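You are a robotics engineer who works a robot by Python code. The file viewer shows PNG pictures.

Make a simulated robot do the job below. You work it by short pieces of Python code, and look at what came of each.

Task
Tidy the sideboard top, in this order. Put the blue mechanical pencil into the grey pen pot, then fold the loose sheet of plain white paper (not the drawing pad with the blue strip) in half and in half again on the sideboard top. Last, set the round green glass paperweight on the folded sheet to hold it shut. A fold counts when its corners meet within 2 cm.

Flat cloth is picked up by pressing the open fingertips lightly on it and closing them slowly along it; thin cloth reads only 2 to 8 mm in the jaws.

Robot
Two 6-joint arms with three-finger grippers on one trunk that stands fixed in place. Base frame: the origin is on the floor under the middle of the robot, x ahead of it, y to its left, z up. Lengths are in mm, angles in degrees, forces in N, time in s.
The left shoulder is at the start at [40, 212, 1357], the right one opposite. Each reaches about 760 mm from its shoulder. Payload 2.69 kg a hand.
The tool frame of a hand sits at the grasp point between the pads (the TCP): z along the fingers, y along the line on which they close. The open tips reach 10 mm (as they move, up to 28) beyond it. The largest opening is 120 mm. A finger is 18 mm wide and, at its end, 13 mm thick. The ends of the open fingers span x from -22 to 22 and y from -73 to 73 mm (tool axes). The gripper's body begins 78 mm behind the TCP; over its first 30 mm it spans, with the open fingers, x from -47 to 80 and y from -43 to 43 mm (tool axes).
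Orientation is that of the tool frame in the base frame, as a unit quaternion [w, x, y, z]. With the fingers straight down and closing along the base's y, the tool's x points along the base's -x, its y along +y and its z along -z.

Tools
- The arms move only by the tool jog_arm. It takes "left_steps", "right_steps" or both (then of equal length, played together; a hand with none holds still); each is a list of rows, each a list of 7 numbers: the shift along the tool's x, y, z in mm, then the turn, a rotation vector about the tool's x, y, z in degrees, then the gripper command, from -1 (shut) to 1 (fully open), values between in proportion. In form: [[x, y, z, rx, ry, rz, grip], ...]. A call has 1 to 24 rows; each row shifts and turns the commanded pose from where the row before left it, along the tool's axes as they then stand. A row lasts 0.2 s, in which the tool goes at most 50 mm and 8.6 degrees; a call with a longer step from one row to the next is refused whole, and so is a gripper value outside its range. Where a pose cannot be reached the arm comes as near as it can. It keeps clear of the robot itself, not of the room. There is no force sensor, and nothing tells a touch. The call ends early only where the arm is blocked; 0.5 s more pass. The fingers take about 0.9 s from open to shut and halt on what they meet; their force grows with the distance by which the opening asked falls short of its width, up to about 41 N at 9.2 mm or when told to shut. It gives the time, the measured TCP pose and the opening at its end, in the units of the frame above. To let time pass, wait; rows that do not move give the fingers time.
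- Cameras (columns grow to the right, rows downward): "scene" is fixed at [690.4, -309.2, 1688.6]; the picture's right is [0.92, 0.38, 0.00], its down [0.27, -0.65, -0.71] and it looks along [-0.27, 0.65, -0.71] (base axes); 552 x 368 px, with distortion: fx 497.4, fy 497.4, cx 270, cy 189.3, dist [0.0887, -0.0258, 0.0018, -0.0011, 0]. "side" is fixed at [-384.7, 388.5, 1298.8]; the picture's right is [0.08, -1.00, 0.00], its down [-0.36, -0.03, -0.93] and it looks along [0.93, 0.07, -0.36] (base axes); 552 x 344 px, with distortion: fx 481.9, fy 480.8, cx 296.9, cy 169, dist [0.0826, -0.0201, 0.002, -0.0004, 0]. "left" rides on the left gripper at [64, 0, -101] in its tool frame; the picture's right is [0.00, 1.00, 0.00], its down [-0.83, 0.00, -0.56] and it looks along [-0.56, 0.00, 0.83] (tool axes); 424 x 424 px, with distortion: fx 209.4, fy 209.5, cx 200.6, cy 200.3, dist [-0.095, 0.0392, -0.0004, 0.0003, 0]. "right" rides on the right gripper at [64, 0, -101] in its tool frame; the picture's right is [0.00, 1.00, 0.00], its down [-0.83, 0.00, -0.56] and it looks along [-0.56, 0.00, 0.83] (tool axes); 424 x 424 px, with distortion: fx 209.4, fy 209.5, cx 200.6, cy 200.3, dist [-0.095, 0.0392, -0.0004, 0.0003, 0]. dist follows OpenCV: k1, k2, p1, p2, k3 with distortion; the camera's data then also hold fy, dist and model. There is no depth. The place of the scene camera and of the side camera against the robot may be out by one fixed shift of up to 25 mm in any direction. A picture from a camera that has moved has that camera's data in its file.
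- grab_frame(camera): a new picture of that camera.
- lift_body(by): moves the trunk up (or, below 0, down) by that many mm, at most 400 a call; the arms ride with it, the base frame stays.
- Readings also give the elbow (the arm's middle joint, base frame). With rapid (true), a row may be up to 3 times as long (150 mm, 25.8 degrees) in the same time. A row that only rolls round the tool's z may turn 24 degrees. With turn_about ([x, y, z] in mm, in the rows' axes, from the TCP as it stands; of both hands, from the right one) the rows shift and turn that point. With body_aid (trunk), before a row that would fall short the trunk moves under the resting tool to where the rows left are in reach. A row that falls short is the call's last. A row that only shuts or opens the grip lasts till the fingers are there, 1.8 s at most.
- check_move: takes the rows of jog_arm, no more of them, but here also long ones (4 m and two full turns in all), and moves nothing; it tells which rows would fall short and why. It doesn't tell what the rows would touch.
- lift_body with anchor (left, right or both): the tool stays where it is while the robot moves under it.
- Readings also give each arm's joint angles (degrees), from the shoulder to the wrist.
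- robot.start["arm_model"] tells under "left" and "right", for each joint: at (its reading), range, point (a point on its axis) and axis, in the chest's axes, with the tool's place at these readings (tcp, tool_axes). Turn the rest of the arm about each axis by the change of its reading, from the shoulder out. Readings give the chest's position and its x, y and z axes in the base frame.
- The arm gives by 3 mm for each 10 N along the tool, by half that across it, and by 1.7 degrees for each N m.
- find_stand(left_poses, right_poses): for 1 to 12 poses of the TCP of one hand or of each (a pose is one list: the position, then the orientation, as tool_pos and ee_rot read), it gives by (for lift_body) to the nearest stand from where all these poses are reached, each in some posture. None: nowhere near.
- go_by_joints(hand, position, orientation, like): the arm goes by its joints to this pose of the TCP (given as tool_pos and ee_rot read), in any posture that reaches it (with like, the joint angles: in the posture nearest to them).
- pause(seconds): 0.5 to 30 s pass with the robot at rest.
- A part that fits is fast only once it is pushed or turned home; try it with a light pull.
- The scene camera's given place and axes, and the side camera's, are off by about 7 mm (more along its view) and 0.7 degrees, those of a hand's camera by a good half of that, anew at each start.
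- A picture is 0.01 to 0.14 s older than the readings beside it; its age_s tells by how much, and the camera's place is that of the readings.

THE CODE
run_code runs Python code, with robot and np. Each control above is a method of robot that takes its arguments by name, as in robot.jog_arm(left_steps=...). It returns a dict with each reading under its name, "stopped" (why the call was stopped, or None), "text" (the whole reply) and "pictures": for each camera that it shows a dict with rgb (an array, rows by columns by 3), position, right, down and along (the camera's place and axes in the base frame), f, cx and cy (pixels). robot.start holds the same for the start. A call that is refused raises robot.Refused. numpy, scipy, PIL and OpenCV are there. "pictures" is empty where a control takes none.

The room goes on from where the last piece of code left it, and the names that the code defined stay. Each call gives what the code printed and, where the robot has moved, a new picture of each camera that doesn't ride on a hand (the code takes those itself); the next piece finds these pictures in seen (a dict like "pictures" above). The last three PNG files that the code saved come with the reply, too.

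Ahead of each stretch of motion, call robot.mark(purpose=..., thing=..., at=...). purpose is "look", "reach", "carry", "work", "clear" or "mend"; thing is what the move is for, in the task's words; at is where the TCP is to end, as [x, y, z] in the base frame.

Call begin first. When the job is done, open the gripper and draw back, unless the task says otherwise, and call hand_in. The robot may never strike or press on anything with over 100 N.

Request:
begin()

```text
The code runs in /workdir/runs/start0.
time: 0.0
left_tool_pos: [285.1, 360.3, 1129.6]
left_ee_rot: [0.0, 0.0, 1.0, 0.0]
left_finger_gap: 119.9
left_joint angles: [-19.7, 116.9, 0.0, 128.2, 98.6, -58.1, 40.5]
left_elbow: [110.6, 473.9, 1475.7]
right_tool_pos: [551.9, -211.2, 1135.5]
right_ee_rot: [0.0, 0.0, 1.0, 0.0]
right_finger_gap: 120.2
right_joint angles: [69.5, 0.0, 0.0, 45.6, 0.0, -115.2, 0.0]
right_elbow: [324.7, -211.0, 1282.2]
trunk travel left (down, up): [-484.0, 14.0]
chest position: [1.1, -0.2, 1356.9]
chest axes: [[1.0, 0.0, -0.0002], [0.0, 1.0, -0.0002], [0.0002, 0.0002, 1.0]]
at 0 s; pictures: scene, side
```

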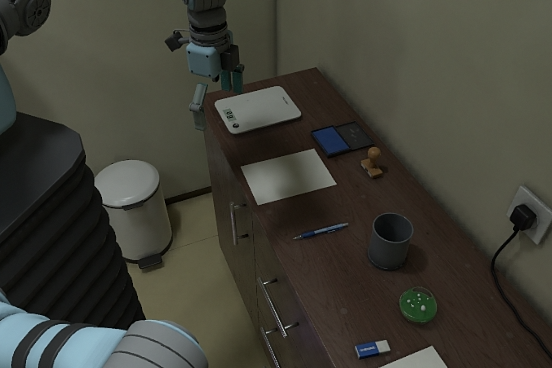

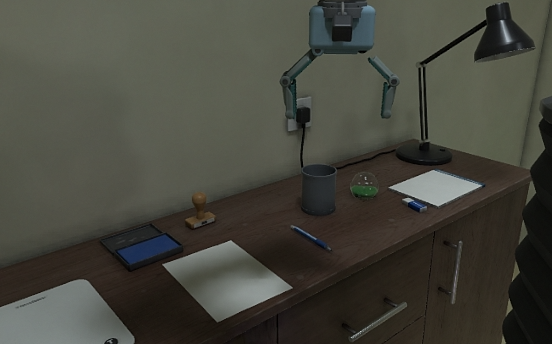

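```python
from PIL import Image
import cv2, json
s=robot.start
print(s.keys())
for k,v in s.items():
    if k!='pictures': print(k, v if k!='text' else '')
for c,p in s['pictures'].items():
    print(c,{k:v for k,v in p.items() if k!='rgb'})
def save(p,name,sc=3,crop=None,gam=0.7):
    im=p['rgb'] if isinstance(p,dict) else p
    if crop: im=im[crop[1]:crop[3],crop[0]:crop[2]]
    im=(255*(im/255.)**gam).astype(np.uint8)
    Image.fromarray(im).resize((im.shape[1]*sc,im.shape[0]*sc),Image.BICUBIC).save(name)
save(s['pictures']['scene'],'a.png')
save(s['pictures']['side'],'b.png')
fl=robot.grab_frame(camera='left'); fr=robot.grab_frame(camera='right')
print(fl.keys(), fl['text'])
```

```text
dict_keys(['stopped', 'text', 'time', 'left_tool_pos', 'left_ee_rot', 'left_finger_gap', 'left_joint angles', 'left_elbow', 'right_tool_pos', 'right_ee_rot', 'right_finger_gap', 'right_joint angles', 'right_elbow', 'trunk travel left (down, up)', 'chest position', 'chest axes', 'pictures', 'arm_model'])
stopped None
text 
time 0.0
left_tool_pos [285.1, 360.3, 1129.6]
left_ee_rot [0.0, 0.0, 1.0, 0.0]
left_finger_gap 119.9
left_joint angles [-19.7, 116.9, 0.0, 128.2, 98.6, -58.1, 40.5]
left_elbow [110.6, 473.9, 1475.7]
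right_tool_pos [551.9, -211.2, 1135.5]
right_ee_rot [0.0, 0.0, 1.0, 0.0]
right_finger_gap 120.2
right_joint angles [69.5, 0.0, 0.0, 45.6, 0.0, -115.2, 0.0]
right_elbow [324.7, -211.0, 1282.2]
trunk travel left (down, up) [-484.0, 14.0]
chest position [1.1, -0.2, 1356.9]
chest axes [[1.0, 0.0, -0.0002], [0.0, 1.0, -0.0002], [0.0002, 0.0002, 1.0]]
arm_model {'left': {'at': [-19.67, 116.91, 0.0, 128.19, 98.59, -58.12, 40.48], 'range': [[-66.0, 170.0], [-23.0, 147.0], [0.0, 0.0], [2.0, 144.0], [-164.0, 164.0], [-115.0, 115.0], [-172.0, 172.0]], 'point': [[39.7, 147.2, 0.1], [39.7, 211.8, 0.1], [53.1, 290.3, 37.6], [110.5, 473.2, 115.8], [179.3, 450.5, 79.0], [284.3, 361.0, -6.8], [284.3, 361.0, -61.8]], 'axis': [[0.0, -1.0, -0.0002], [0.9417, 0.0001, -0.3364], [0.0, 0.0, 0.0], [-0.3, 0.4527, -0.8397], [-0.6461, 0.5512, 0.528], [-0.6492, -0.7606, -0.0003], [-0.0003, -0.0001, 1.0]], 'slides': [False, False, False, False, False, False, False], 'tcp': [284.3, 361.0, -227.2], 'tool_axes': [[-1.0, 0.0, -0.0003], [0.0, 1.0, 0.0001], [0.0003, 0.0001, -1.0]]}, 'right': {'at': [69.52, 0.0, 0.0, 45.62, 0.0, -115.17, 0.0], 'range': [[-66.0, 170.0], [-23.0, 147.0], [0.0, 0.0], [2.0, 144.0], [-164.0, 164.0], [-115.0, 115.0], [-172.0, 172.0]], 'point': [[39.7, -147.6, 0.1], [39.7, -212.3, 0.1], [122.1, -212.3, -30.7], [324.1, -212.3, -76.5], [405.0, -212.3, -69.1], [552.1, -212.3, 0.0], [552.0, -212.3, -55.0]], 'axis': [[0.0, -1.0, -0.0002], [-0.3498, 0.0001, -0.9368], [0.0, 0.0, 0.0], [0.0, -1.0, -0.0001], [0.9052, -0.0001, 0.425], [0.0, -1.0, -0.0002], [-0.0002, 0.0002, -1.0]], 'slides': [False, False, False, False, False, False, False], 'tcp': [552.0, -212.3, -220.4], 'tool_axes': [[-1.0, 0.0, 0.0002], [0.0, 1.0, 0.0002], [-0.0002, 0.0002, -1.0]]}}
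scene {'position': array([ 690.4, -309.2, 1688.6]), 'right': array([0.9234, 0.3838, 0.    ]), 'down': array([ 0.2716, -0.6535, -0.7065]), 'along': array([-0.2712,  0.6524, -0.7077]), 'f': 497.4, 'cx': 270.0, 'cy': 189.3, 'fy': 497.4, 'dist': array([ 0.0887, -0.0258,  0.0018, -0.0011,  0.    ]), 'model': 'radial', 'age_s': 0.122}
right {'position': array([ 487.7, -211.6, 1237.9]), 'right': array([-5.9e-03,  1.0e+00, -6.0e-04]), 'down': array([0.8313, 0.0053, 0.5559]), 'along': array([ 0.5559,  0.0028, -0.8313]), 'f': 209.4, 'cx': 200.6, 'cy': 200.3, 'fy': 209.5, 'dist': array([-0.095 ,  0.0392, -0.0004,  0.0003,  0.    ]), 'model': 'radial', 'age_s': 0.112}
left {'position': array([ 219.9,  362.5, 1230.7]), 'right': array([ 0.0052,  1.    , -0.0014]), 'down': array([ 0.8308, -0.0036,  0.5566]), 'along': array([ 0.5566, -0.004 , -0.8308]), 'f': 209.4, 'cx': 200.6, 'cy': 200.3, 'fy': 209.5, 'dist': array([-0.095 ,  0.0392, -0.0004,  0.0003,  0.    ]), 'model': 'radial', 'age_s': 0.116}
side {'position': array([-384.7,  388.5, 1298.8]), 'right': array([ 0.0803, -0.9968,  0.    ]), 'down': array([-0.357 , -0.0288, -0.9337]), 'along': array([ 0.9307,  0.075 , -0.3581]), 'f': 481.9, 'cx': 296.9, 'cy': 169.0, 'fy': 480.8, 'dist': array([ 0.0826, -0.0201,  0.002 , -0.0004,  0.    ]), 'model': 'radial', 'age_s': 0.095}
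dict_keys(['stopped', 'text', 'taken', 'pictures']) taken
at 0 s; pictures: a.png, b.png
```

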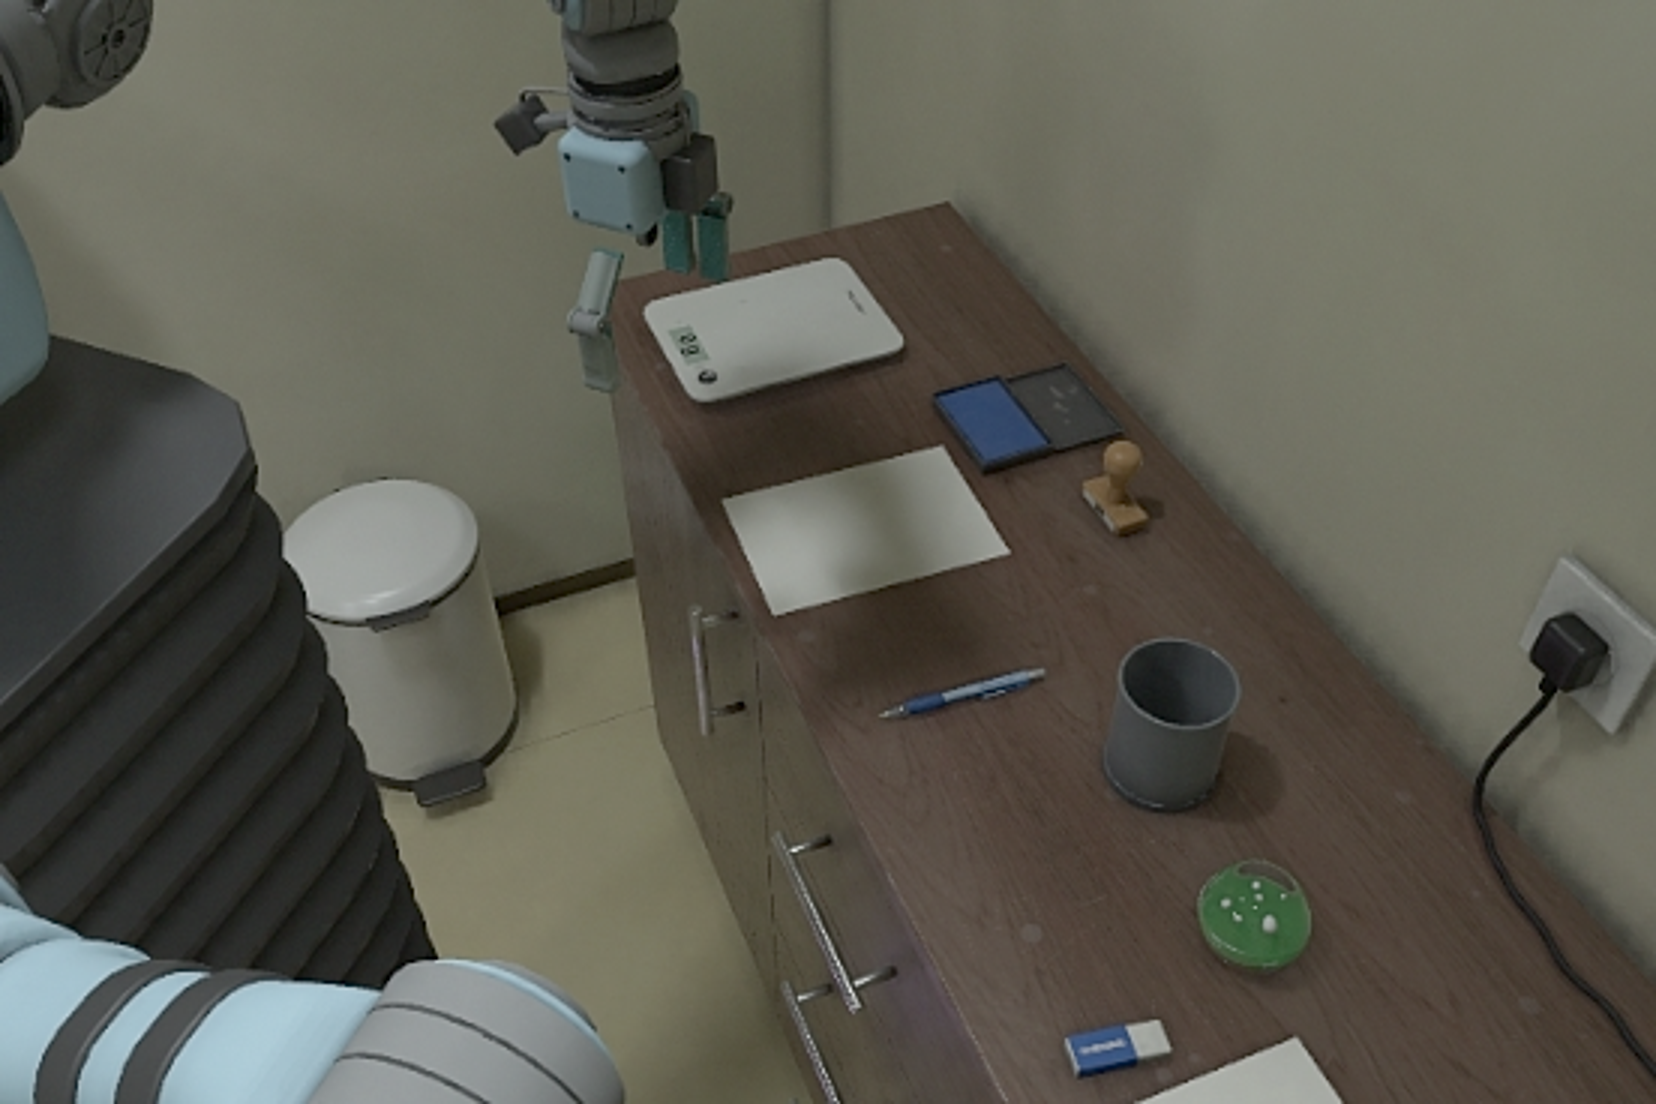

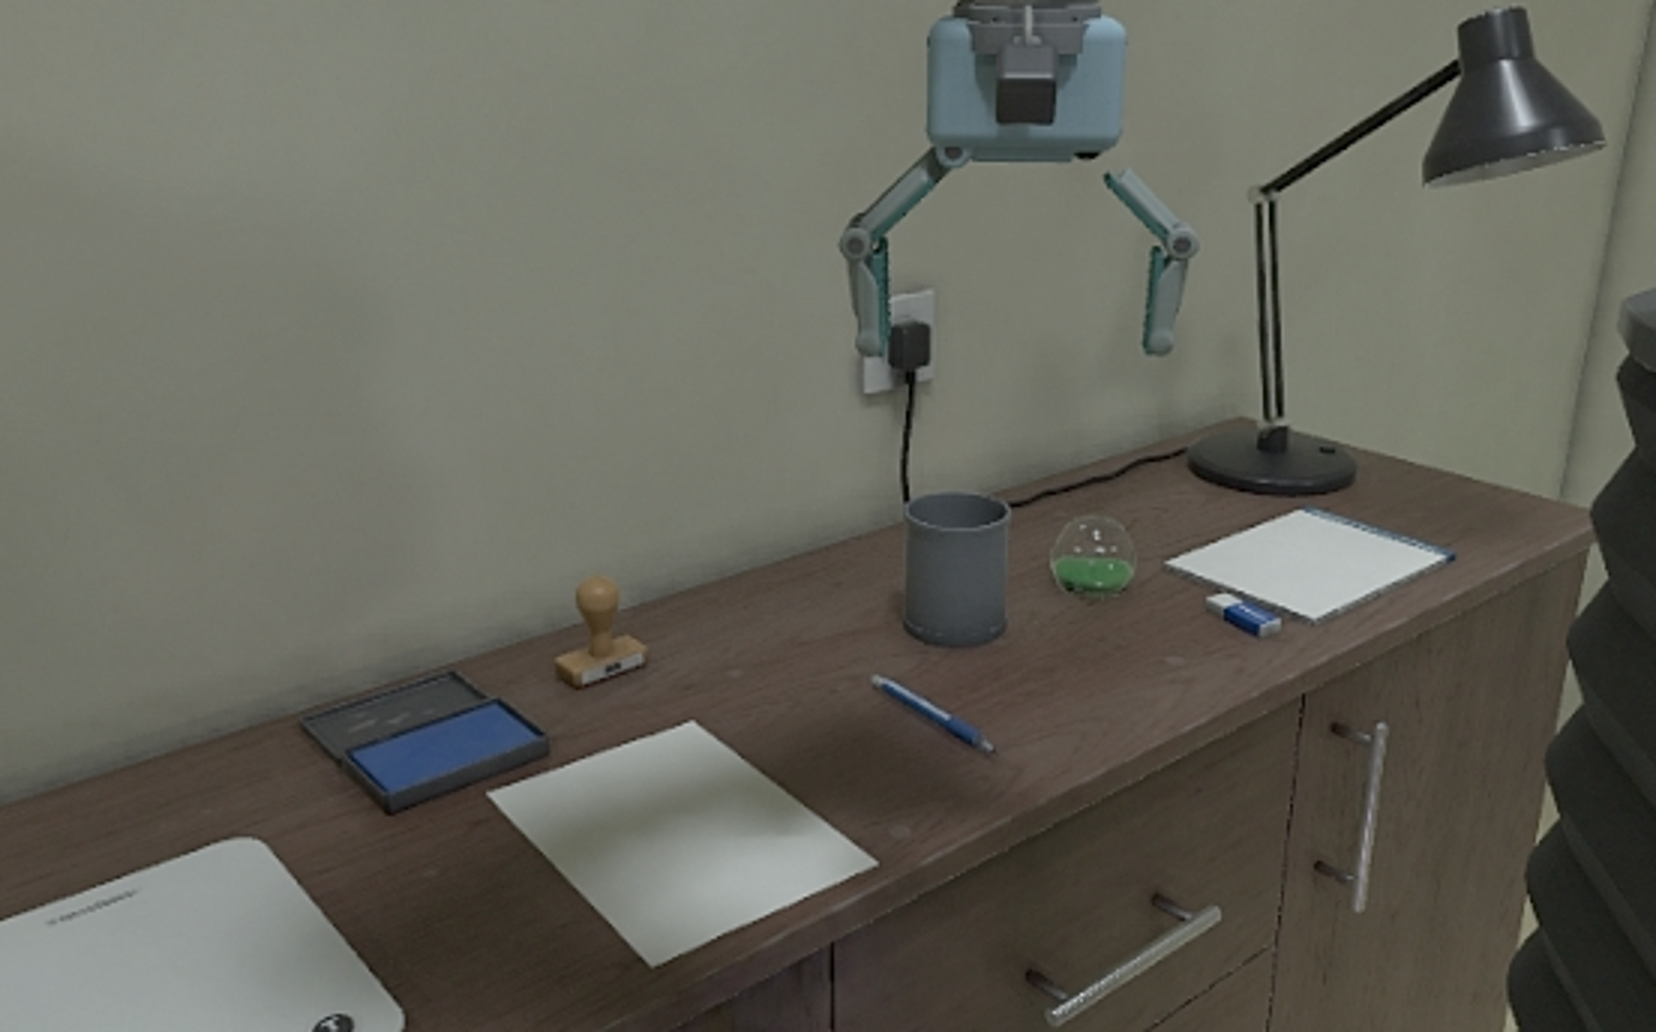

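```python
L0=fl['pictures']['left']; R0=fr['pictures']['right']
save(L0,'a.png');save(R0,'b.png')
```

```text
at 0 s; pictures: a.png, b.png
```

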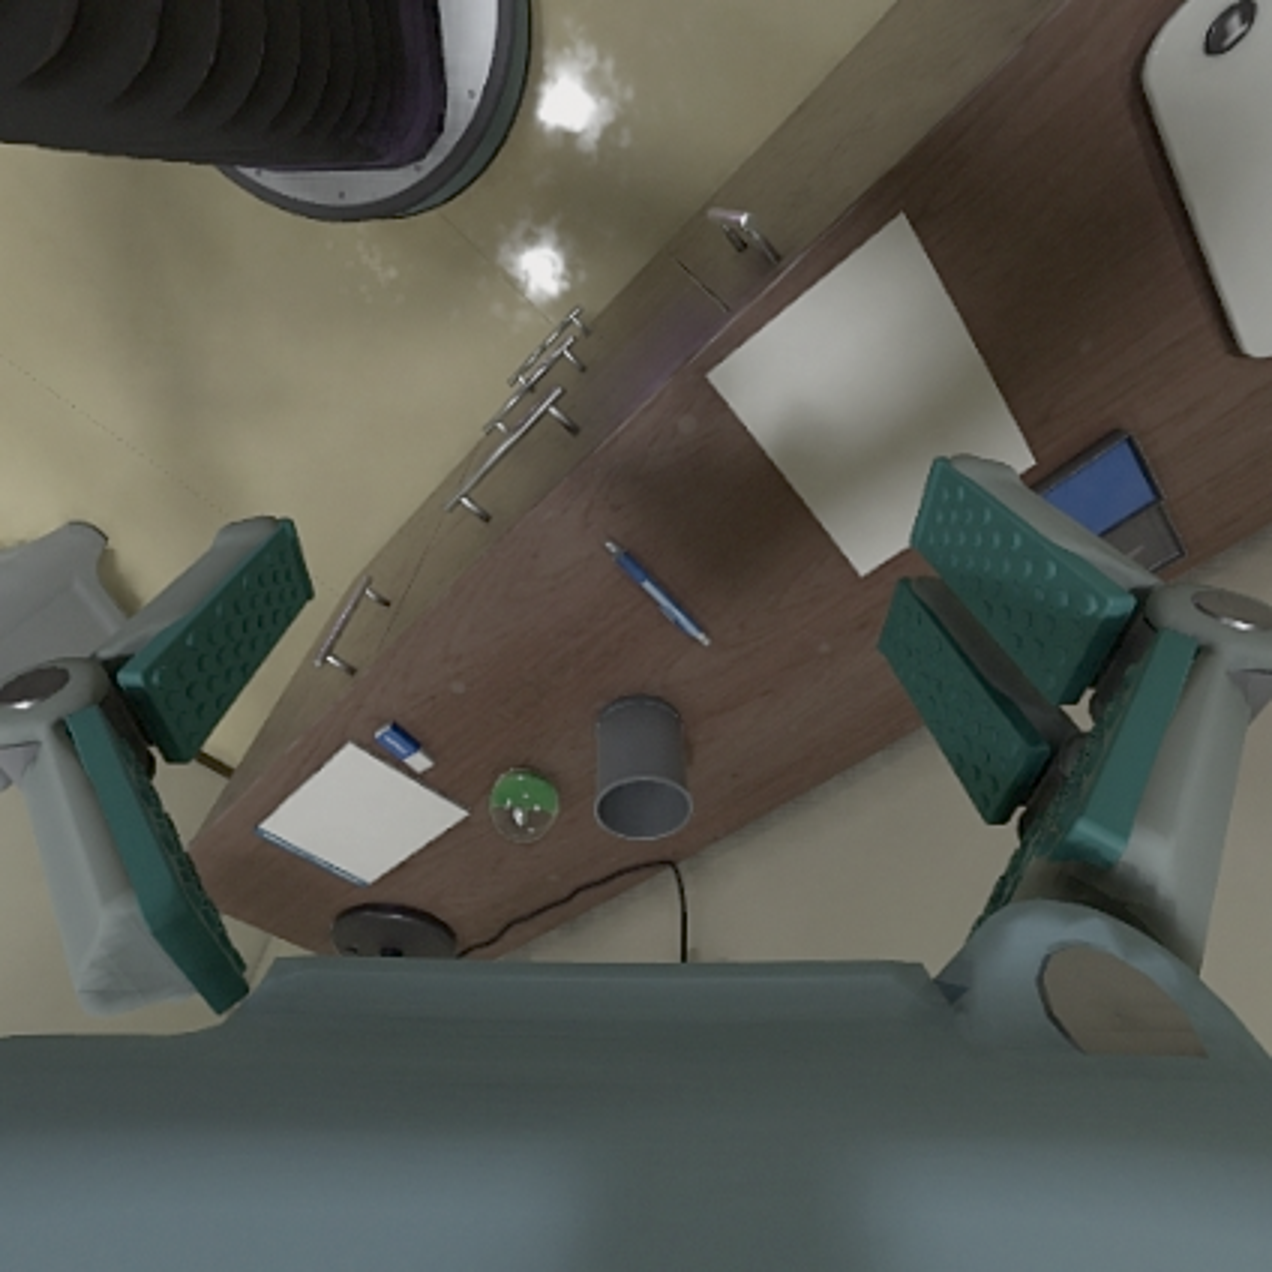

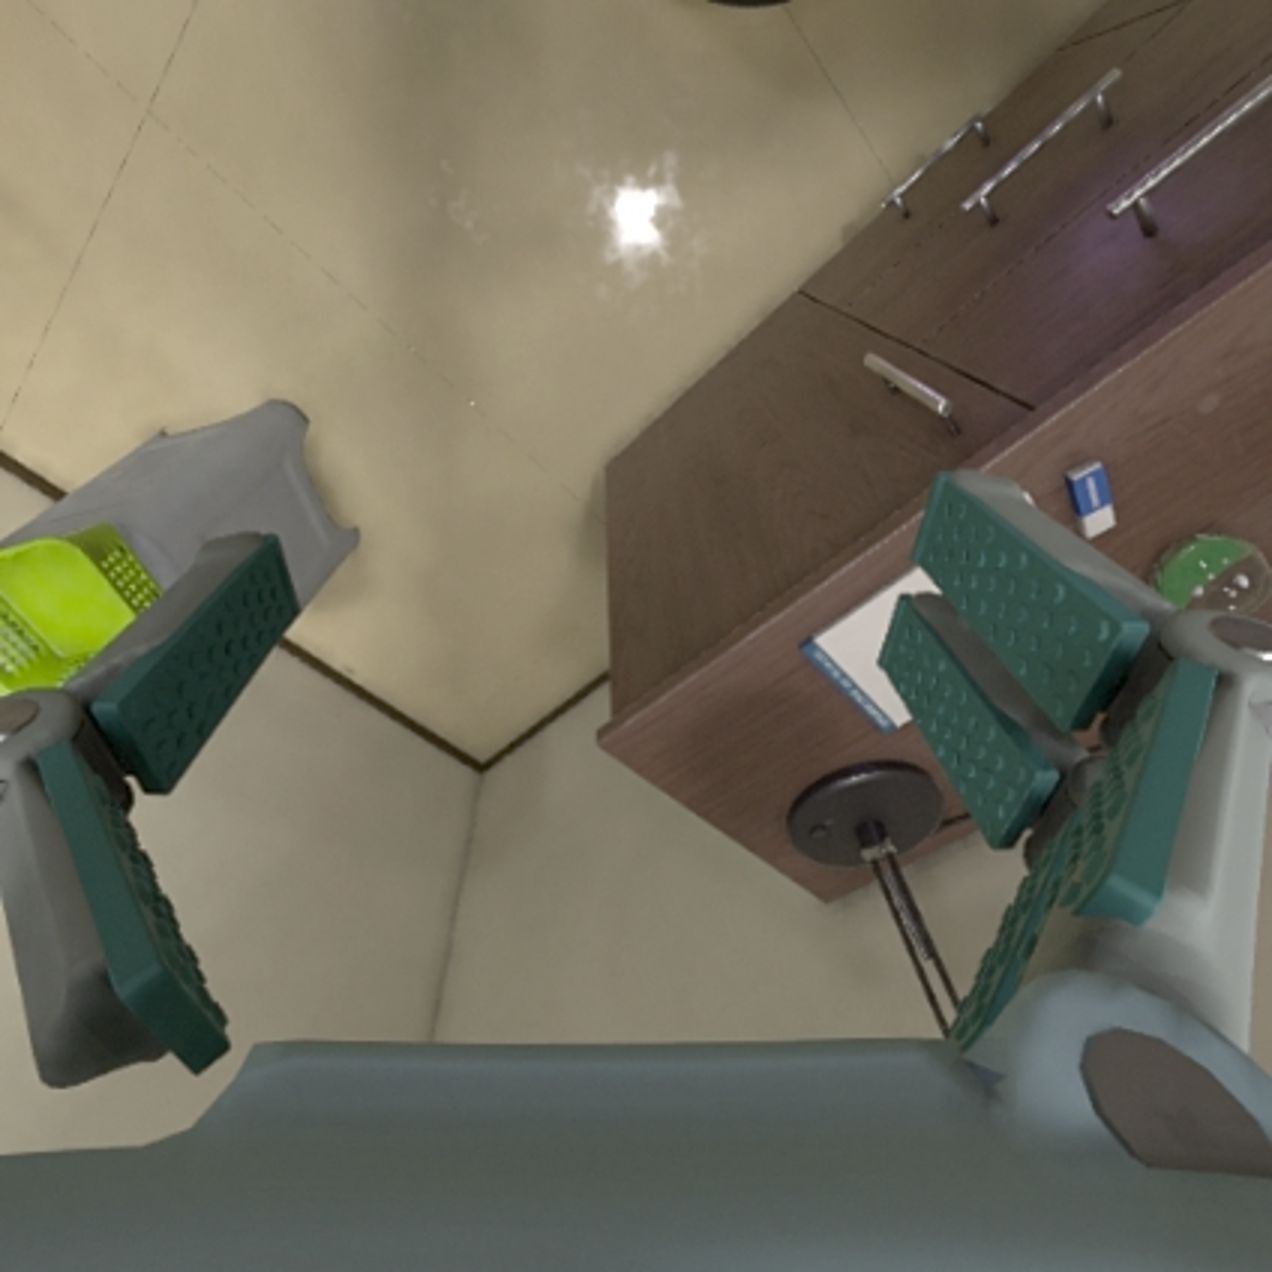

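```python
from scipy.spatial.transform import Rotation as Rot
from scipy.optimize import least_squares
S0=s['pictures']['scene']; D0=s['pictures']['side']
def Kof(p): return np.array([[p['f'],0,p['cx']],[0,p['fy'],p['cy']],[0,0,1.]])
def Rof(p): return np.stack([p['right'],p['down'],p['along']],1)
def ray(p,u,v):
    n=cv2.undistortPointsIter(np.array([[[u,v]]],float),Kof(p),np.array(p['dist'],float),None,None,(3,50,1e-9))[0,0]
    d=Rof(p)@np.array([n[0],n[1],1]); return np.array(p['position'],float),d/np.linalg.norm(d)
def proj(p,X):
    X=np.atleast_2d(np.array(X,float)); c=(X-p['position'])@Rof(p)
    return cv2.projectPoints(c.reshape(-1,1,3),np.zeros(3),np.zeros(3),Kof(p),np.array(p['dist'],float))[0].reshape(-1,2)
def onz(p,u,v,z):
    o,d=ray(p,u,v); return o+d*(z-o[2])/d[2]
def tri(obs):
    A=np.zeros((3,3));b=np.zeros(3);rs=[]
    for p,u,v in obs:
        o,d=ray(p,u,v);M=np.eye(3)-np.outer(d,d);A+=M;b+=M@o;rs.append((o,M))
    X=np.linalg.solve(A,b);return X,[round(float(np.linalg.norm(M@(X-o))),1) for o,M in rs]
def q3(u,v,sc=3,x0=0,y0=0): return ((u+.5)/sc-.5+x0,(v+.5)/sc-.5+y0)
np.set_printoptions(precision=1,suppress=True)
pts={
'A':[(S0,723,500),(D0,654,966),(L0,902,213)],
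'B':[(S0,775,615),(D0,879,863),(L0,706,376)],
'C':[(S0,1010,552),(D0,693,720),(L0,862,576)],
'D':[(S0,943,446),(D0,487,794),(L0,1036,463)],
'ptip':[(S0,880,716),(D0,995,752),(L0,605,541)],
'pend':[(S0,1044,673),(D0,873,679),(L0,709,643)],
'potrim':[(S0,1179,683),(D0,957,511),(L0,643,807)],
'pw':[(S0,1254,915),(D0,1094,558),(L0,524,805)],
'padc':[(S0,1297,1038),(D0,1165,563),(L0,469,814)],
}
for k,o in pts.items():
    ob=[(p,*q3(u,v)) for p,u,v in o]
    print(k,tri(ob),tri(ob[:2])[0],tri([ob[0],ob[2]])[0],tri(ob[1:])[0])
```

```text
A (array([235.8, 558.3, 793.6]), [9.3, 6.8, 14.9]) [241.7 566.  792.9] [236.  553.3 794.9] [228.1 552.9 799.5]
B (array([335.4, 445.9, 795.5]), [9.1, 8.3, 16.1]) [340.8 454.6 794. ] [335.6 439.3 799.4] [326.2 442.  802. ]
C (array([495.3, 591. , 793.6]), [6.9, 8.4, 14.9]) [497.3 598.9 795.4] [494.4 583.4 796.8] [492.1 587.9 793.1]
D (array([395.8, 705.7, 790.4]), [6.3, 6.4, 12.5]) [398.3 711.1 793.4] [395.5 702.4 789.3] [391.6 701.4 791.6]
ptip (array([456.5, 376.8, 802.6]), [5.7, 11.0, 15.4]) [460.1 385.9 800.2] [456.  368.9 806.9] [446.3 375.1 809.9]
pend (array([560.3, 468.2, 797.9]), [6.2, 10.4, 15.8]) [562.9 477.7 797.4] [559.1 459.7 802.5] [554.1 465.3 800. ]
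potrim (array([662.6, 410.3, 893.6]), [6.8, 11.9, 17.5]) [665.6 421.2 892.7] [660.9 401.2 897.5] [647.1 407.3 899.4]
pw (array([747.6, 296.2, 823.7]), [7.0, 12.8, 18.1]) [752.9 307.4 820. ] [745.4 287.2 829.2] [710.4 297.9 842.5]
padc (array([788.5, 231.9, 804.5]), [7.7, 13.2, 18.8]) [795.2 243.1 799.8] [786.1 223.1 810.4] [737.5 238.6 830.7]
at 0 s; pictures: none, as the robot has not moved
```

```python
save(S0,'a.png',6,(230,135,450,285))
save(D0,'b.png',6,(150,155,390,330))
save(L0,'c.png',6,(150,60,360,290))
```

```text
at 0 s; pictures: a.png, b.png, c.png
```

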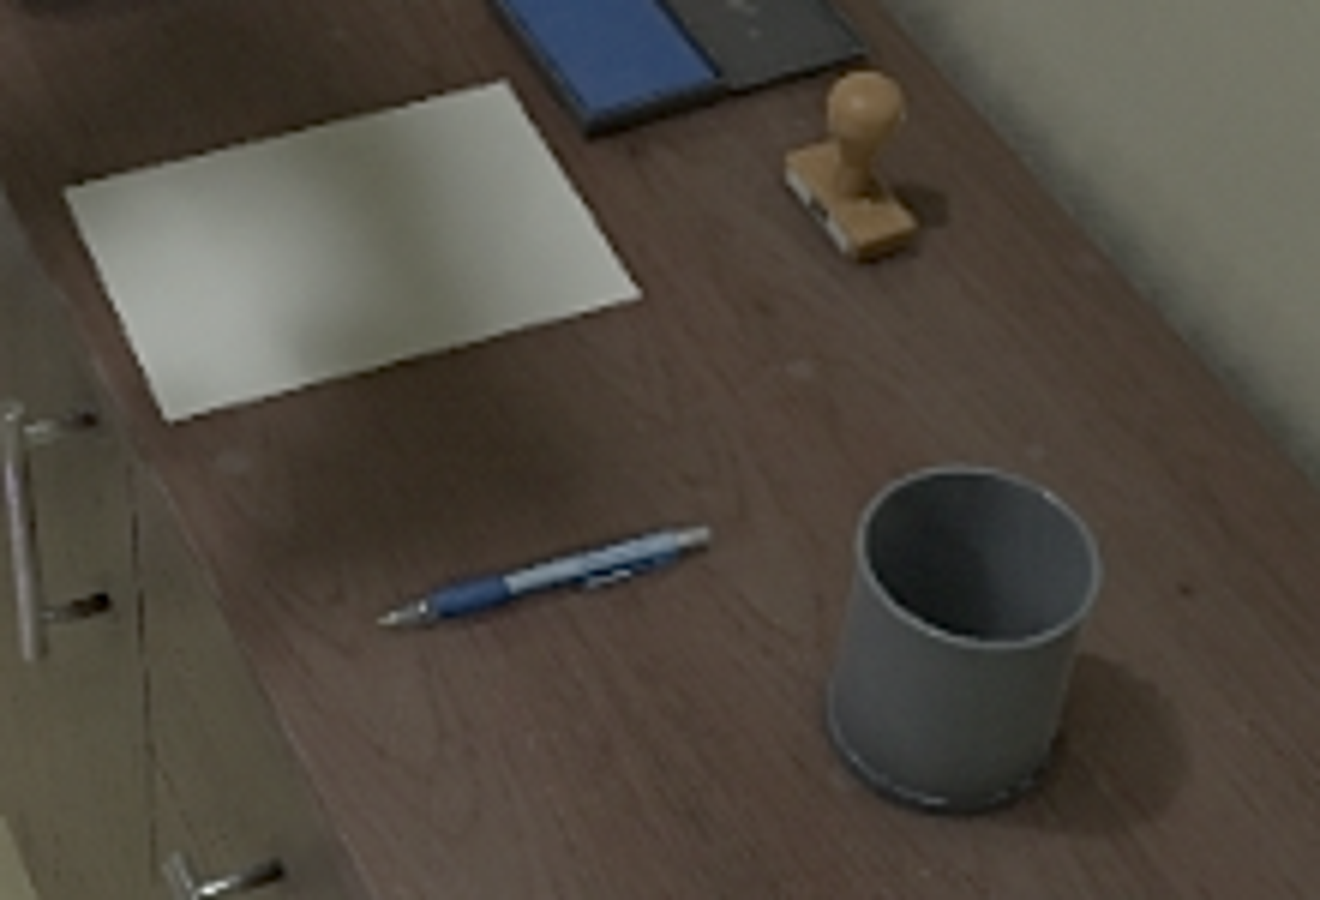

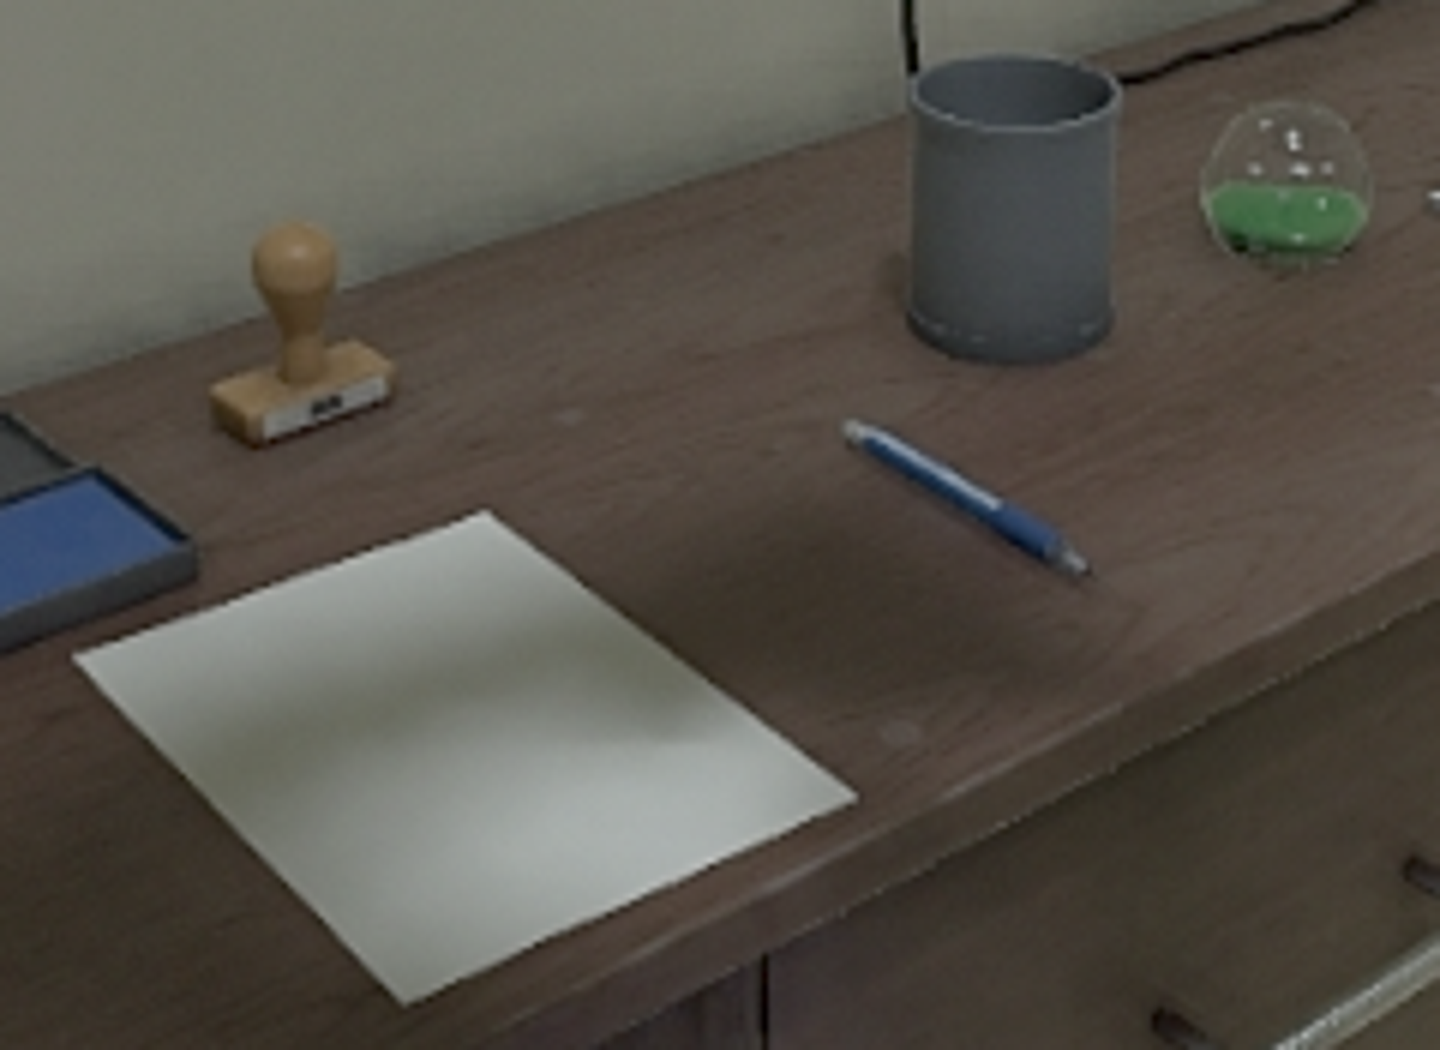

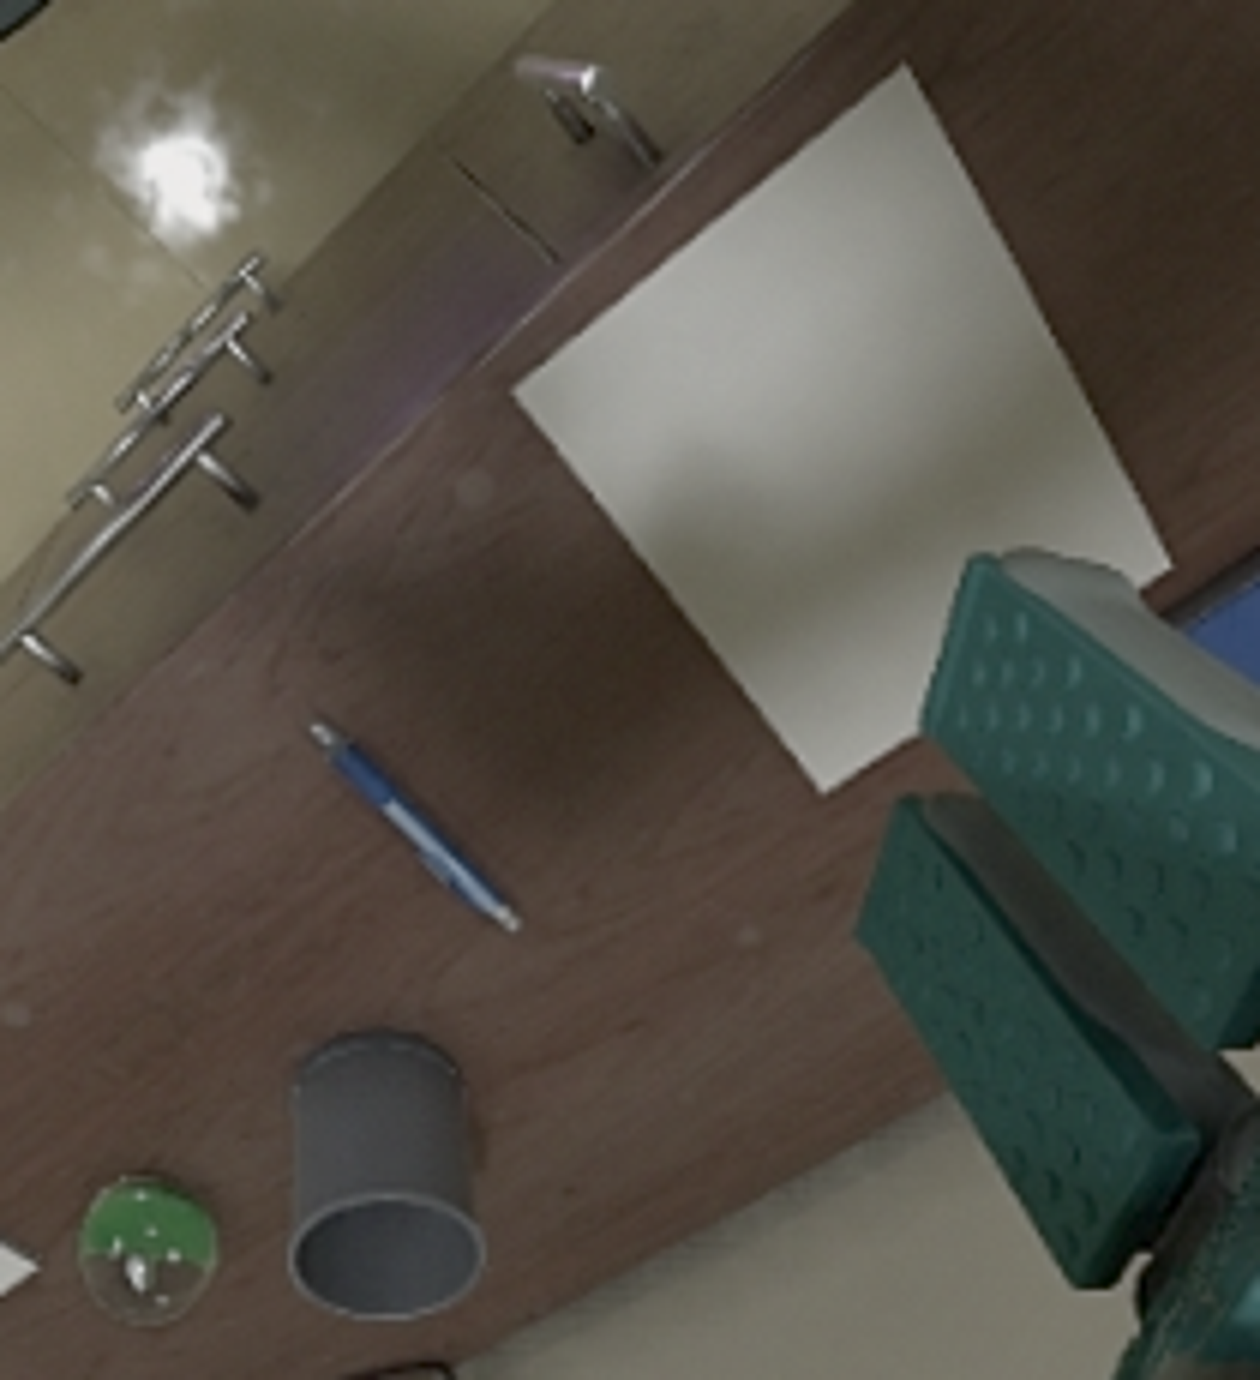

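```python
def qR(q): return Rot.from_quat([q[1],q[2],q[3],q[0]]).as_matrix()
def Rq(R):
    q=Rot.from_matrix(R).as_quat(); return [q[3],q[0],q[1],q[2]]
def tag(p,cam,rd=None):
    p=dict(p);p['cam']=cam
    if cam in('left','right'):
        p['tp']=np.array(rd[cam+'_tool_pos'],float);p['tR']=qR(rd[cam+'_ee_rot'])
    return p
S0=tag(S0,'scene');D0=tag(D0,'side');L0=tag(L0,'left',s);R0=tag(R0,'right',s)
CAL={c:np.zeros(6) for c in['scene','side','left','right']}
def cor(p,cal=None):
    c=(cal or CAL)[p['cam']];R=Rof(p);u,_,vt=np.linalg.svd(R);R=u@vt
    q=dict(p);q['position']=np.array(p['position'])+R@c[:3]
    R2=R@Rot.from_rotvec(np.radians(c[3:])).as_matrix()
    q['right'],q['down'],q['along']=R2.T;return q
a=lambda u,v:(S0,*q3(u,v,6,230,135)); b=lambda u,v:(D0,*q3(u,v,6,150,155)); c=lambda u,v:(L0,*q3(u,v,6,150,60))
f3=lambda p,u,v:(p,*q3(u,v))
OBS={
'A':[a(64,189),b(407,1006),c(904,62)],
'B':[a(168,423),b(859,799),c(512,391)],
'C':[a(644,295),b(485,510),c(823,796)],
'D':[a(505,80),b(71,657),c(1173,567)],
'spot1':[a(233,462),b(899,733),c(474,488)],
'spot2':[a(803,369),b(570,415),c(749,936)],
'spot3':[f3(S0,1031,933),f3(D0,1176,661),c(16,1015),f3(R0,1208,403)],
'pgrip':[a(506,587),b(1000,514),c(390,800)],
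'pend':[a(710,535),b(848,430),c(516,926)],
'ptip':[a(376,623),b(1090,573),c(310,718)],
'potrim':[a(979,556),b(1015,92),c(387,1255)],
'pw':[f3(S0,1254,915),b(1288,185),c(148,1250),f3(R0,1212,586)],
'padc':[f3(S0,1297,1038),f3(D0,1165,563),f3(L0,469,814)],
'pad2':[f3(D0,1455,555),f3(L0,255,829),f3(R0,801,644)],
'pad3':[f3(D0,1310,507),f3(L0,367,885),f3(R0,888,732)],
'eras':[f3(S0,1118,1043),f3(D0,1243,609),f3(L0,404,748),f3(R0,1092,497)],
'lampbtn':[f3(D0,1327,449),f3(R0,819,831)],
'pin1':[f3(D0,1181,243),f3(L0,33,689)],
'pin2':[f3(D0,855,243),f3(L0,1230,608)],
}
ONTAB=['A','B','C','D','spot1','spot2','spot3']
def bundle(OBS,ONTAB,extra=None,verbose=True):
    names=list(OBS);cams=list(CAL)
    X0=[tri([(cor(p),u,v) for p,u,v in OBS[n]])[0] for n in names]
    x0=np.concatenate([np.concatenate([CAL[c] for c in cams]),np.zeros(3),[795],np.ravel(X0)])
    def un(x): return {c:x[6*i:6*i+6] for i,c in enumerate(cams)},x[24:27],x[27],dict(zip(names,x[28:].reshape(-1,3)))
    def res(x,show=False):
        cal,sh,zt,P=un(x);r=[];cache={}
        for n in names:
            e=[]
            for p,u,v in OBS[n]:
                if id(p) not in cache: cache[id(p)]=cor(p,cal)
                d=proj(cache[id(p)],P[n])[0]-[u,v];e.append(round(float(np.linalg.norm(d)),1))
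                r+=list(d/(0.35 if n in ONTAB else 0.8))
            if show: print(n,P[n],e)
            if n in ONTAB: r.append((P[n][2]-zt-(0.7 if n in 'ABCD' else 0))/0.5)
        for c,p in(('scene',S0),('side',D0)):
            r+=list((cal[c][:3]-Rof(p).T@sh)/[4,4,7])+list(cal[c][3:]/0.45)
        for c in('left','right'): r+=list(cal[c][:3]/2.5)+list(cal[c][3:]/0.28)
        r+=list(sh/13)
        if extra: r+=extra(P,cal,zt)
        return np.array(r)
    o=least_squares(res,x0,loss='soft_l1',f_scale=2.0)
    cal,sh,zt,P=un(o.x)
    cov=np.linalg.inv(o.jac.T@o.jac)
    if verbose:
        res(o.x,True);print('shift',sh,'zt',zt,'+-',np.sqrt(cov[27,27]))
        for c in cams: print(c,np.round(cal[c],2).tolist())
    return cal,zt,P
def ex(P,cal,zt):
    p1=L0['tR'].T@(P['pin1']-L0['tp']);p2=L0['tR'].T@(P['pin2']-L0['tp'])
    return [(p1[1]+p2[1])/1,(p1[2]-p2[2])/1,(p1[0]-10)/2,(p2[0]-23)/2]
cal,zt,P=bundle(OBS,ONTAB,ex)
for e in['AB','BC','CD','DA']: print(e,np.linalg.norm(P[e[0]]-P[e[1]]))
print(L0['tR'].T@(P['pin1']-L0['tp']),L0['tR'].T@(P['pin2']-L0['tp']))
```

```text
A [228.  538.8 800.4] [0.5, 0.3, 0.2]
B [327.5 428.1 800.1] [0.3, 0.2, 0.1]
C [486.5 570.  800.6] [0.2, 0.1, 0.2]
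D [386.2 681.1 800.6] [0.2, 0.1, 0.1]
spot1 [361.2 418.1 799.9] [0.2, 0.3, 0.1]
spot2 [559.6 553.4 799.9] [0.1, 0.1, 0.1]
spot3 [605.1 225.4 799.7] [0.1, 0.2, 0.2, 0.1]
pgrip [485.6 392.  806.5] [0.1, 0.1, 0.1]
pend [550.2 449.1 803.2] [0.1, 0.2, 0.3]
ptip [447.2 359.9 806.8] [1.6, 0.8, 0.6]
potrim [652.4 392.8 897.1] [0.1, 0.2, 0.3]
pw [738.7 279.3 827.4] [0.8, 0.5, 0.2, 1.7]
padc [779.9 214.8 806. ] [0.1, 0.2, 0.4]
pad2 [819.9 -37.9 804.7] [0.2, 0.1, 0.1]
pad3 [924.9  66.8 806.8] [0.7, 0.8, 0.4]
eras [677.2 165.  809.6] [0.6, 0.6, 0.3, 1.1]
lampbtn [1060.9   22.9  821. ] [0.2, 0.2]
pin1 [ 274.2  287.2 1174.8] [0.2, 0.1]
pin2 [ 261.2  433.5 1175. ] [0.4, 0.1]
shift [ -5.6 -15.    0.1] zt 799.7595707946431 +- 3.3724548742907867
scene [-11.65, 6.61, -11.64, -0.14, -0.44, 0.49]
side [15.84, 4.09, -3.73, 0.1, 0.64, 0.09]
left [-1.2, 2.63, 0.37, 0.05, -0.05, -0.27]
right [0.25, 0.16, 1.35, 0.11, -0.16, 0.04]
AB 148.84684852750223
BC 213.17061071594406
CD 149.69145363600646
DA 212.77181639759206
[ 10.9 -73.1 -45.2] [ 23.9  73.2 -45.4]
at 0 s; pictures: none, as the robot has not moved
```

```python
CAL=cal; ZT=zt
AM=s['arm_model']
def fk(q,hand='left',chest=(1.1,-0.2,1356.9),full=False):
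    m=AM[hand];R=np.eye(3);t=np.zeros(3);pts=[]
    for i in range(7):
        p=np.array(m['point'][i]);pts.append(R@p+t+chest)
        ax=np.array(m['axis'][i])
        if np.linalg.norm(ax)<.5: continue
        Ri=Rot.from_rotvec(ax/np.linalg.norm(ax)*np.radians(q[i]-m['at'][i])).as_matrix()
        t=R@(p-Ri@p)+t;R=R@Ri
    P=R@np.array(m['tcp'])+t+chest;Rt=R@np.array(m['tool_axes']).T
    return (P,Rt,pts) if full else (P,Rt)
IDX=[0,1,3,4,5,6]
def ik(P,R,q0,cz,hand='left'):
    rg=np.array(AM[hand]['range'])[IDX]
    def f(x):
        q=np.zeros(7);q[IDX]=x;p,r=fk(q,hand,(1.1,-.2,cz))
        return np.r_[p-P,3*np.degrees(Rot.from_matrix(r@R.T).as_rotvec())]
    x0=np.clip(np.array(q0,float)[IDX],rg[:,0]+.01,rg[:,1]-.01)
    o=least_squares(f,x0,bounds=(rg[:,0],rg[:,1]),max_nfev=60)
    q=np.zeros(7);q[IDX]=o.x;return q,np.linalg.norm(o.fun)
Rdown=np.diag([-1.,1,-1])
def ori(yaw,pitch=0,roll=0):
    # yaw: heading of tool -x; pitch>0 swings the fingers outward (about tool y); roll about heading axis
    return Rot.from_euler('z',yaw,degrees=True).as_matrix()@Rot.from_euler('x',roll,degrees=True).as_matrix()@Rot.from_euler('y',-pitch,degrees=True).as_matrix()@Rdown
q=np.array(s['left_joint angles'])
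pd_=P['pend']-P['ptip'];pd_[2]=0;plen=np.linalg.norm(pd_);pd_/=plen;pyaw=np.degrees(np.arctan2(pd_[1],pd_[0]));print(plen,pyaw)
G=P['pend']-33*pd_
for z,cz in[(1130,1357),(1090,1357),(900,1127),(828,1127),(828,1090)]:
  for pt in (0,4,8):
    print(z,cz,pt,ik(np.r_[G[:2],z],ori(pyaw,pt),q,cz))
for yw in(41,30,20):
  for pt in(70,80,90):
    for z in (925,1030):
        print('pot',yw,pt,z,ik(np.r_[P['potrim'][:2],z],ori(yw,pt),[40,30,0,50,0,0,0],1110))
```

```text
136.32663110051553 40.90442099423869
1130 1357 0 (array([-57.8, 147. ,   0. ,  64.5, 164. , -46.4,  21.3]), np.float64(40.14359710040231))
1130 1357 4 (array([-57.8, 147. ,   0. ,  65.2, 164. , -44.1,  21.1]), np.float64(34.91800046804397))
1130 1357 8 (array([-57.4, 147. ,   0. ,  66.7, 163.1, -41.1,  21.7]), np.float64(31.669967810948176))
1090 1357 0 (array([-61.9, 147. ,   0. ,  66.6, 164. , -39.5,  21.6]), np.float64(43.637614032665184))
1090 1357 4 (array([-61.9, 147. ,   0. ,  67.3, 164. , -37.2,  21.4]), np.float64(37.742930384229666))
1090 1357 8 (array([-62. , 147. ,   0. ,  68. , 164. , -34.7,  21.2]), np.float64(33.46370861426329))
900 1127 0 (array([-57.8, 147. ,   0. ,  64.5, 164. , -46.4,  21.3]), np.float64(40.14359710040227))
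900 1127 4 (array([-57.8, 147. ,   0. ,  65.2, 164. , -44.1,  21.1]), np.float64(34.91800046804415))
900 1127 8 (array([-57.4, 147. ,   0. ,  66.7, 163.1, -41.1,  21.7]), np.float64(31.669967810949217))
828 1127 0 (array([-65.2, 147. ,   0. ,  68.3, 164. , -33.8,  21.8]), np.float64(48.4736928817756))
828 1127 4 (array([-65.3, 147. ,   0. ,  69. , 164. , -31.3,  21.7]), np.float64(42.18679606502882))
828 1127 8 (array([-65.5, 147. ,   0. ,  69.7, 164. , -28.7,  21.5]), np.float64(37.17029692535548))
828 1090 0 (array([-61.4, 147. ,   0. ,  66.4, 164. , -40.4,  21.6]), np.float64(43.047687224724896))
828 1090 4 (array([-61.4, 147. ,   0. ,  67.1, 164. , -38. ,  21.4]), np.float64(37.22835376279805))
828 1090 8 (array([-61.4, 147. ,   0. ,  67.8, 164. , -35.6,  21.2]), np.float64(33.07939250623075))
pot 41 70 925 (array([ 45.4,   6.4,   0. ,  69.2, -38.4, -58.3,  41.6]), np.float64(5.252692189940996e-13))
pot 41 70 1030 (array([ 55.9,   6.8,   0. ,  74.8, -33.4, -70.6,  30.1]), np.float64(4.062206333199532e-13))
pot 41 80 925 (array([ 41.3,   5.4,   0. ,  68.1, -51.4, -48.3,  52.3]), np.float64(4.933409945608209e-13))
pot 41 80 1030 (array([ 50.2,   6. ,   0. ,  77.3, -41.2, -60.1,  35.4]), np.float64(2.1872236763909667e-13))
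pot 41 90 925 (array([ 39.2,   4.9,   0. ,  63. , -71.3, -40.3,  70.9]), np.float64(8.167497659298636e-13))
pot 41 90 1030 (array([ 45.7,   5.6,   0. ,  76.3, -52.5, -49.2,  45.3]), np.float64(3.9372473697513035e-13))
pot 30 70 925 (array([ 41. ,  12. ,   0. ,  76.8, -21.2, -54.7,  29.3]), np.float64(2.6123077431622136e-13))
pot 30 70 1030 (array([ 52.3,  12.7,   0. ,  82.1, -16.8, -69.3,  20.7]), np.float64(2.8758468688715383e-13))
pot 30 80 925 (array([ 36.5,  11.1,   0. ,  76.2, -32.2, -42.3,  38.6]), np.float64(4.219970871329284e-13))
pot 30 80 1030 (array([ 46.2,  12.2,   0. ,  84.8, -22.7, -57.5,  25.3]), np.float64(4.559796962684367e-13))
pot 30 90 925 (array([ 33.9,  10.3,   0. ,  71.6, -52.6, -30.7,  57.8]), np.float64(5.888639448943894e-12))
pot 30 90 1030 (array([ 41.4,  11.8,   0. ,  84. , -32.1, -44.3,  33.7]), np.float64(2.508204282921341e-12))
pot 20 70 925 (array([ 38.5,  17.7,   0. ,  79.8,  -4.2, -51.3,  18.6]), np.float64(3.4360390268081805e-13))
pot 20 70 1030 (array([ 50.2,  18.8,   0. ,  85. ,  -0.9, -67.4,  13.4]), np.float64(3.159853795817878e-13))
pot 20 80 925 (array([ 33.7,  17.1,   0. ,  79.4, -12.3, -37.3,  25.7]), np.float64(6.094786161164701e-13))
pot 20 80 1030 (array([ 43.8,  18.9,   0. ,  87.8,  -5. , -54.6,  17.4]), np.float64(1.4291082313668365e-13))
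pot 20 90 925 (array([ 31. ,  16.1,   0. ,  74.9, -30.4, -22.6,  42.5]), np.float64(2.6286473648254135e-13))
pot 20 90 1030 (array([ 38.8,  18.5,   0. ,  87. , -12.3, -40. ,  24. ]), np.float64(3.3902982609152926e-13))
at 0 s; pictures: none, as the robot has not moved
```

```python
import time
RG=np.array(AM['left']['range'])
def allik(P,R,cz,n=24,hand='left'):
    rs=np.random.RandomState(0);out=[]
    for i in range(n):
        q,e=ik(P,R,rs.uniform(RG[:,0],RG[:,1]),cz,hand)
        if e<1 and not any(np.abs(q-o).max()<3 for o in out): out.append(q)
    return out
t=time.time()
for nm,p,R,cz in[('start',[285.1,360.3,1129.6],ori(0),1357),
 ('penc0',np.r_[G[:2],828],ori(pyaw,0),1060),('penc5',np.r_[G[:2],828],ori(pyaw,5),1060),('penc5',np.r_[G[:2],828],ori(pyaw,5),1127),('penc10',np.r_[G[:2],828],ori(pyaw,10),1127),
 ('near',[290,495,828],ori(42-90),1100),('near',[290,495,828],ori(42+90),1100),('near',[290,495,828],ori(42),1100),
 ('far',[425,615,828],ori(42,20),1100),('pw',[738,279,835],ori(8,55),1060)]:
    print(nm,cz)
    for o in allik(np.array(p,float),R,cz): print('   ',o,'elbow',fk(o,chest=(1.1,-.2,cz),full=True)[2][3])
print(time.time()-t)
```

```text
start 1357
    [ -19.7  117.     0.   128.3  -81.4   58.  -139.4] elbow [ 111.8  472.9 1473. ]
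    [-19.7 117.    0.  128.3  98.6 -58.   40.6] elbow [ 111.9  472.8 1473.1]
penc0 1060
    [  75.4   24.6    0.    26.7    6.2 -103.4   18.5] elbow [ 305.8  333.6 1020. ]
penc5 1060
    [  66.    25.1    0.    45.7    8.8 -108.8   21.4] elbow [294.8 335.9 977.7]
penc5 1127
    [ 60.4  24.4   0.   40.9  10.2 -98.6  21.8] elbow [ 286.6  332.8 1019.3]
penc10 1127
    [  53.7   24.6    0.    53.5   10.8 -100.1   24.6] elbow [272.1 333.9 992. ]
near 1100
near 1100
near 1100
far 1100
    [  36.6   54.9    0.    61.5 -142.4   88.6 -163.1] elbow [163.7 451.5 981.5]
    [ 36.6  54.9   0.   61.5  37.6 -88.6  17. ] elbow [163.7 451.5 981.5]
    [ -59.1  125.1    0.    61.5  -39.9   32.9 -161.8] elbow [ 199.7  451.5 1163. ]
    [-59.1 125.1   0.   61.5 140.1 -32.9  18.2] elbow [ 199.7  451.4 1163. ]
pw 1060
    [ 66.3   4.7   0.   28.6  -3.  -40.2   6. ] elbow [319.6 235.6 968.2]
25.357243061065674
at 0 s; pictures: none, as the robot has not moved
```

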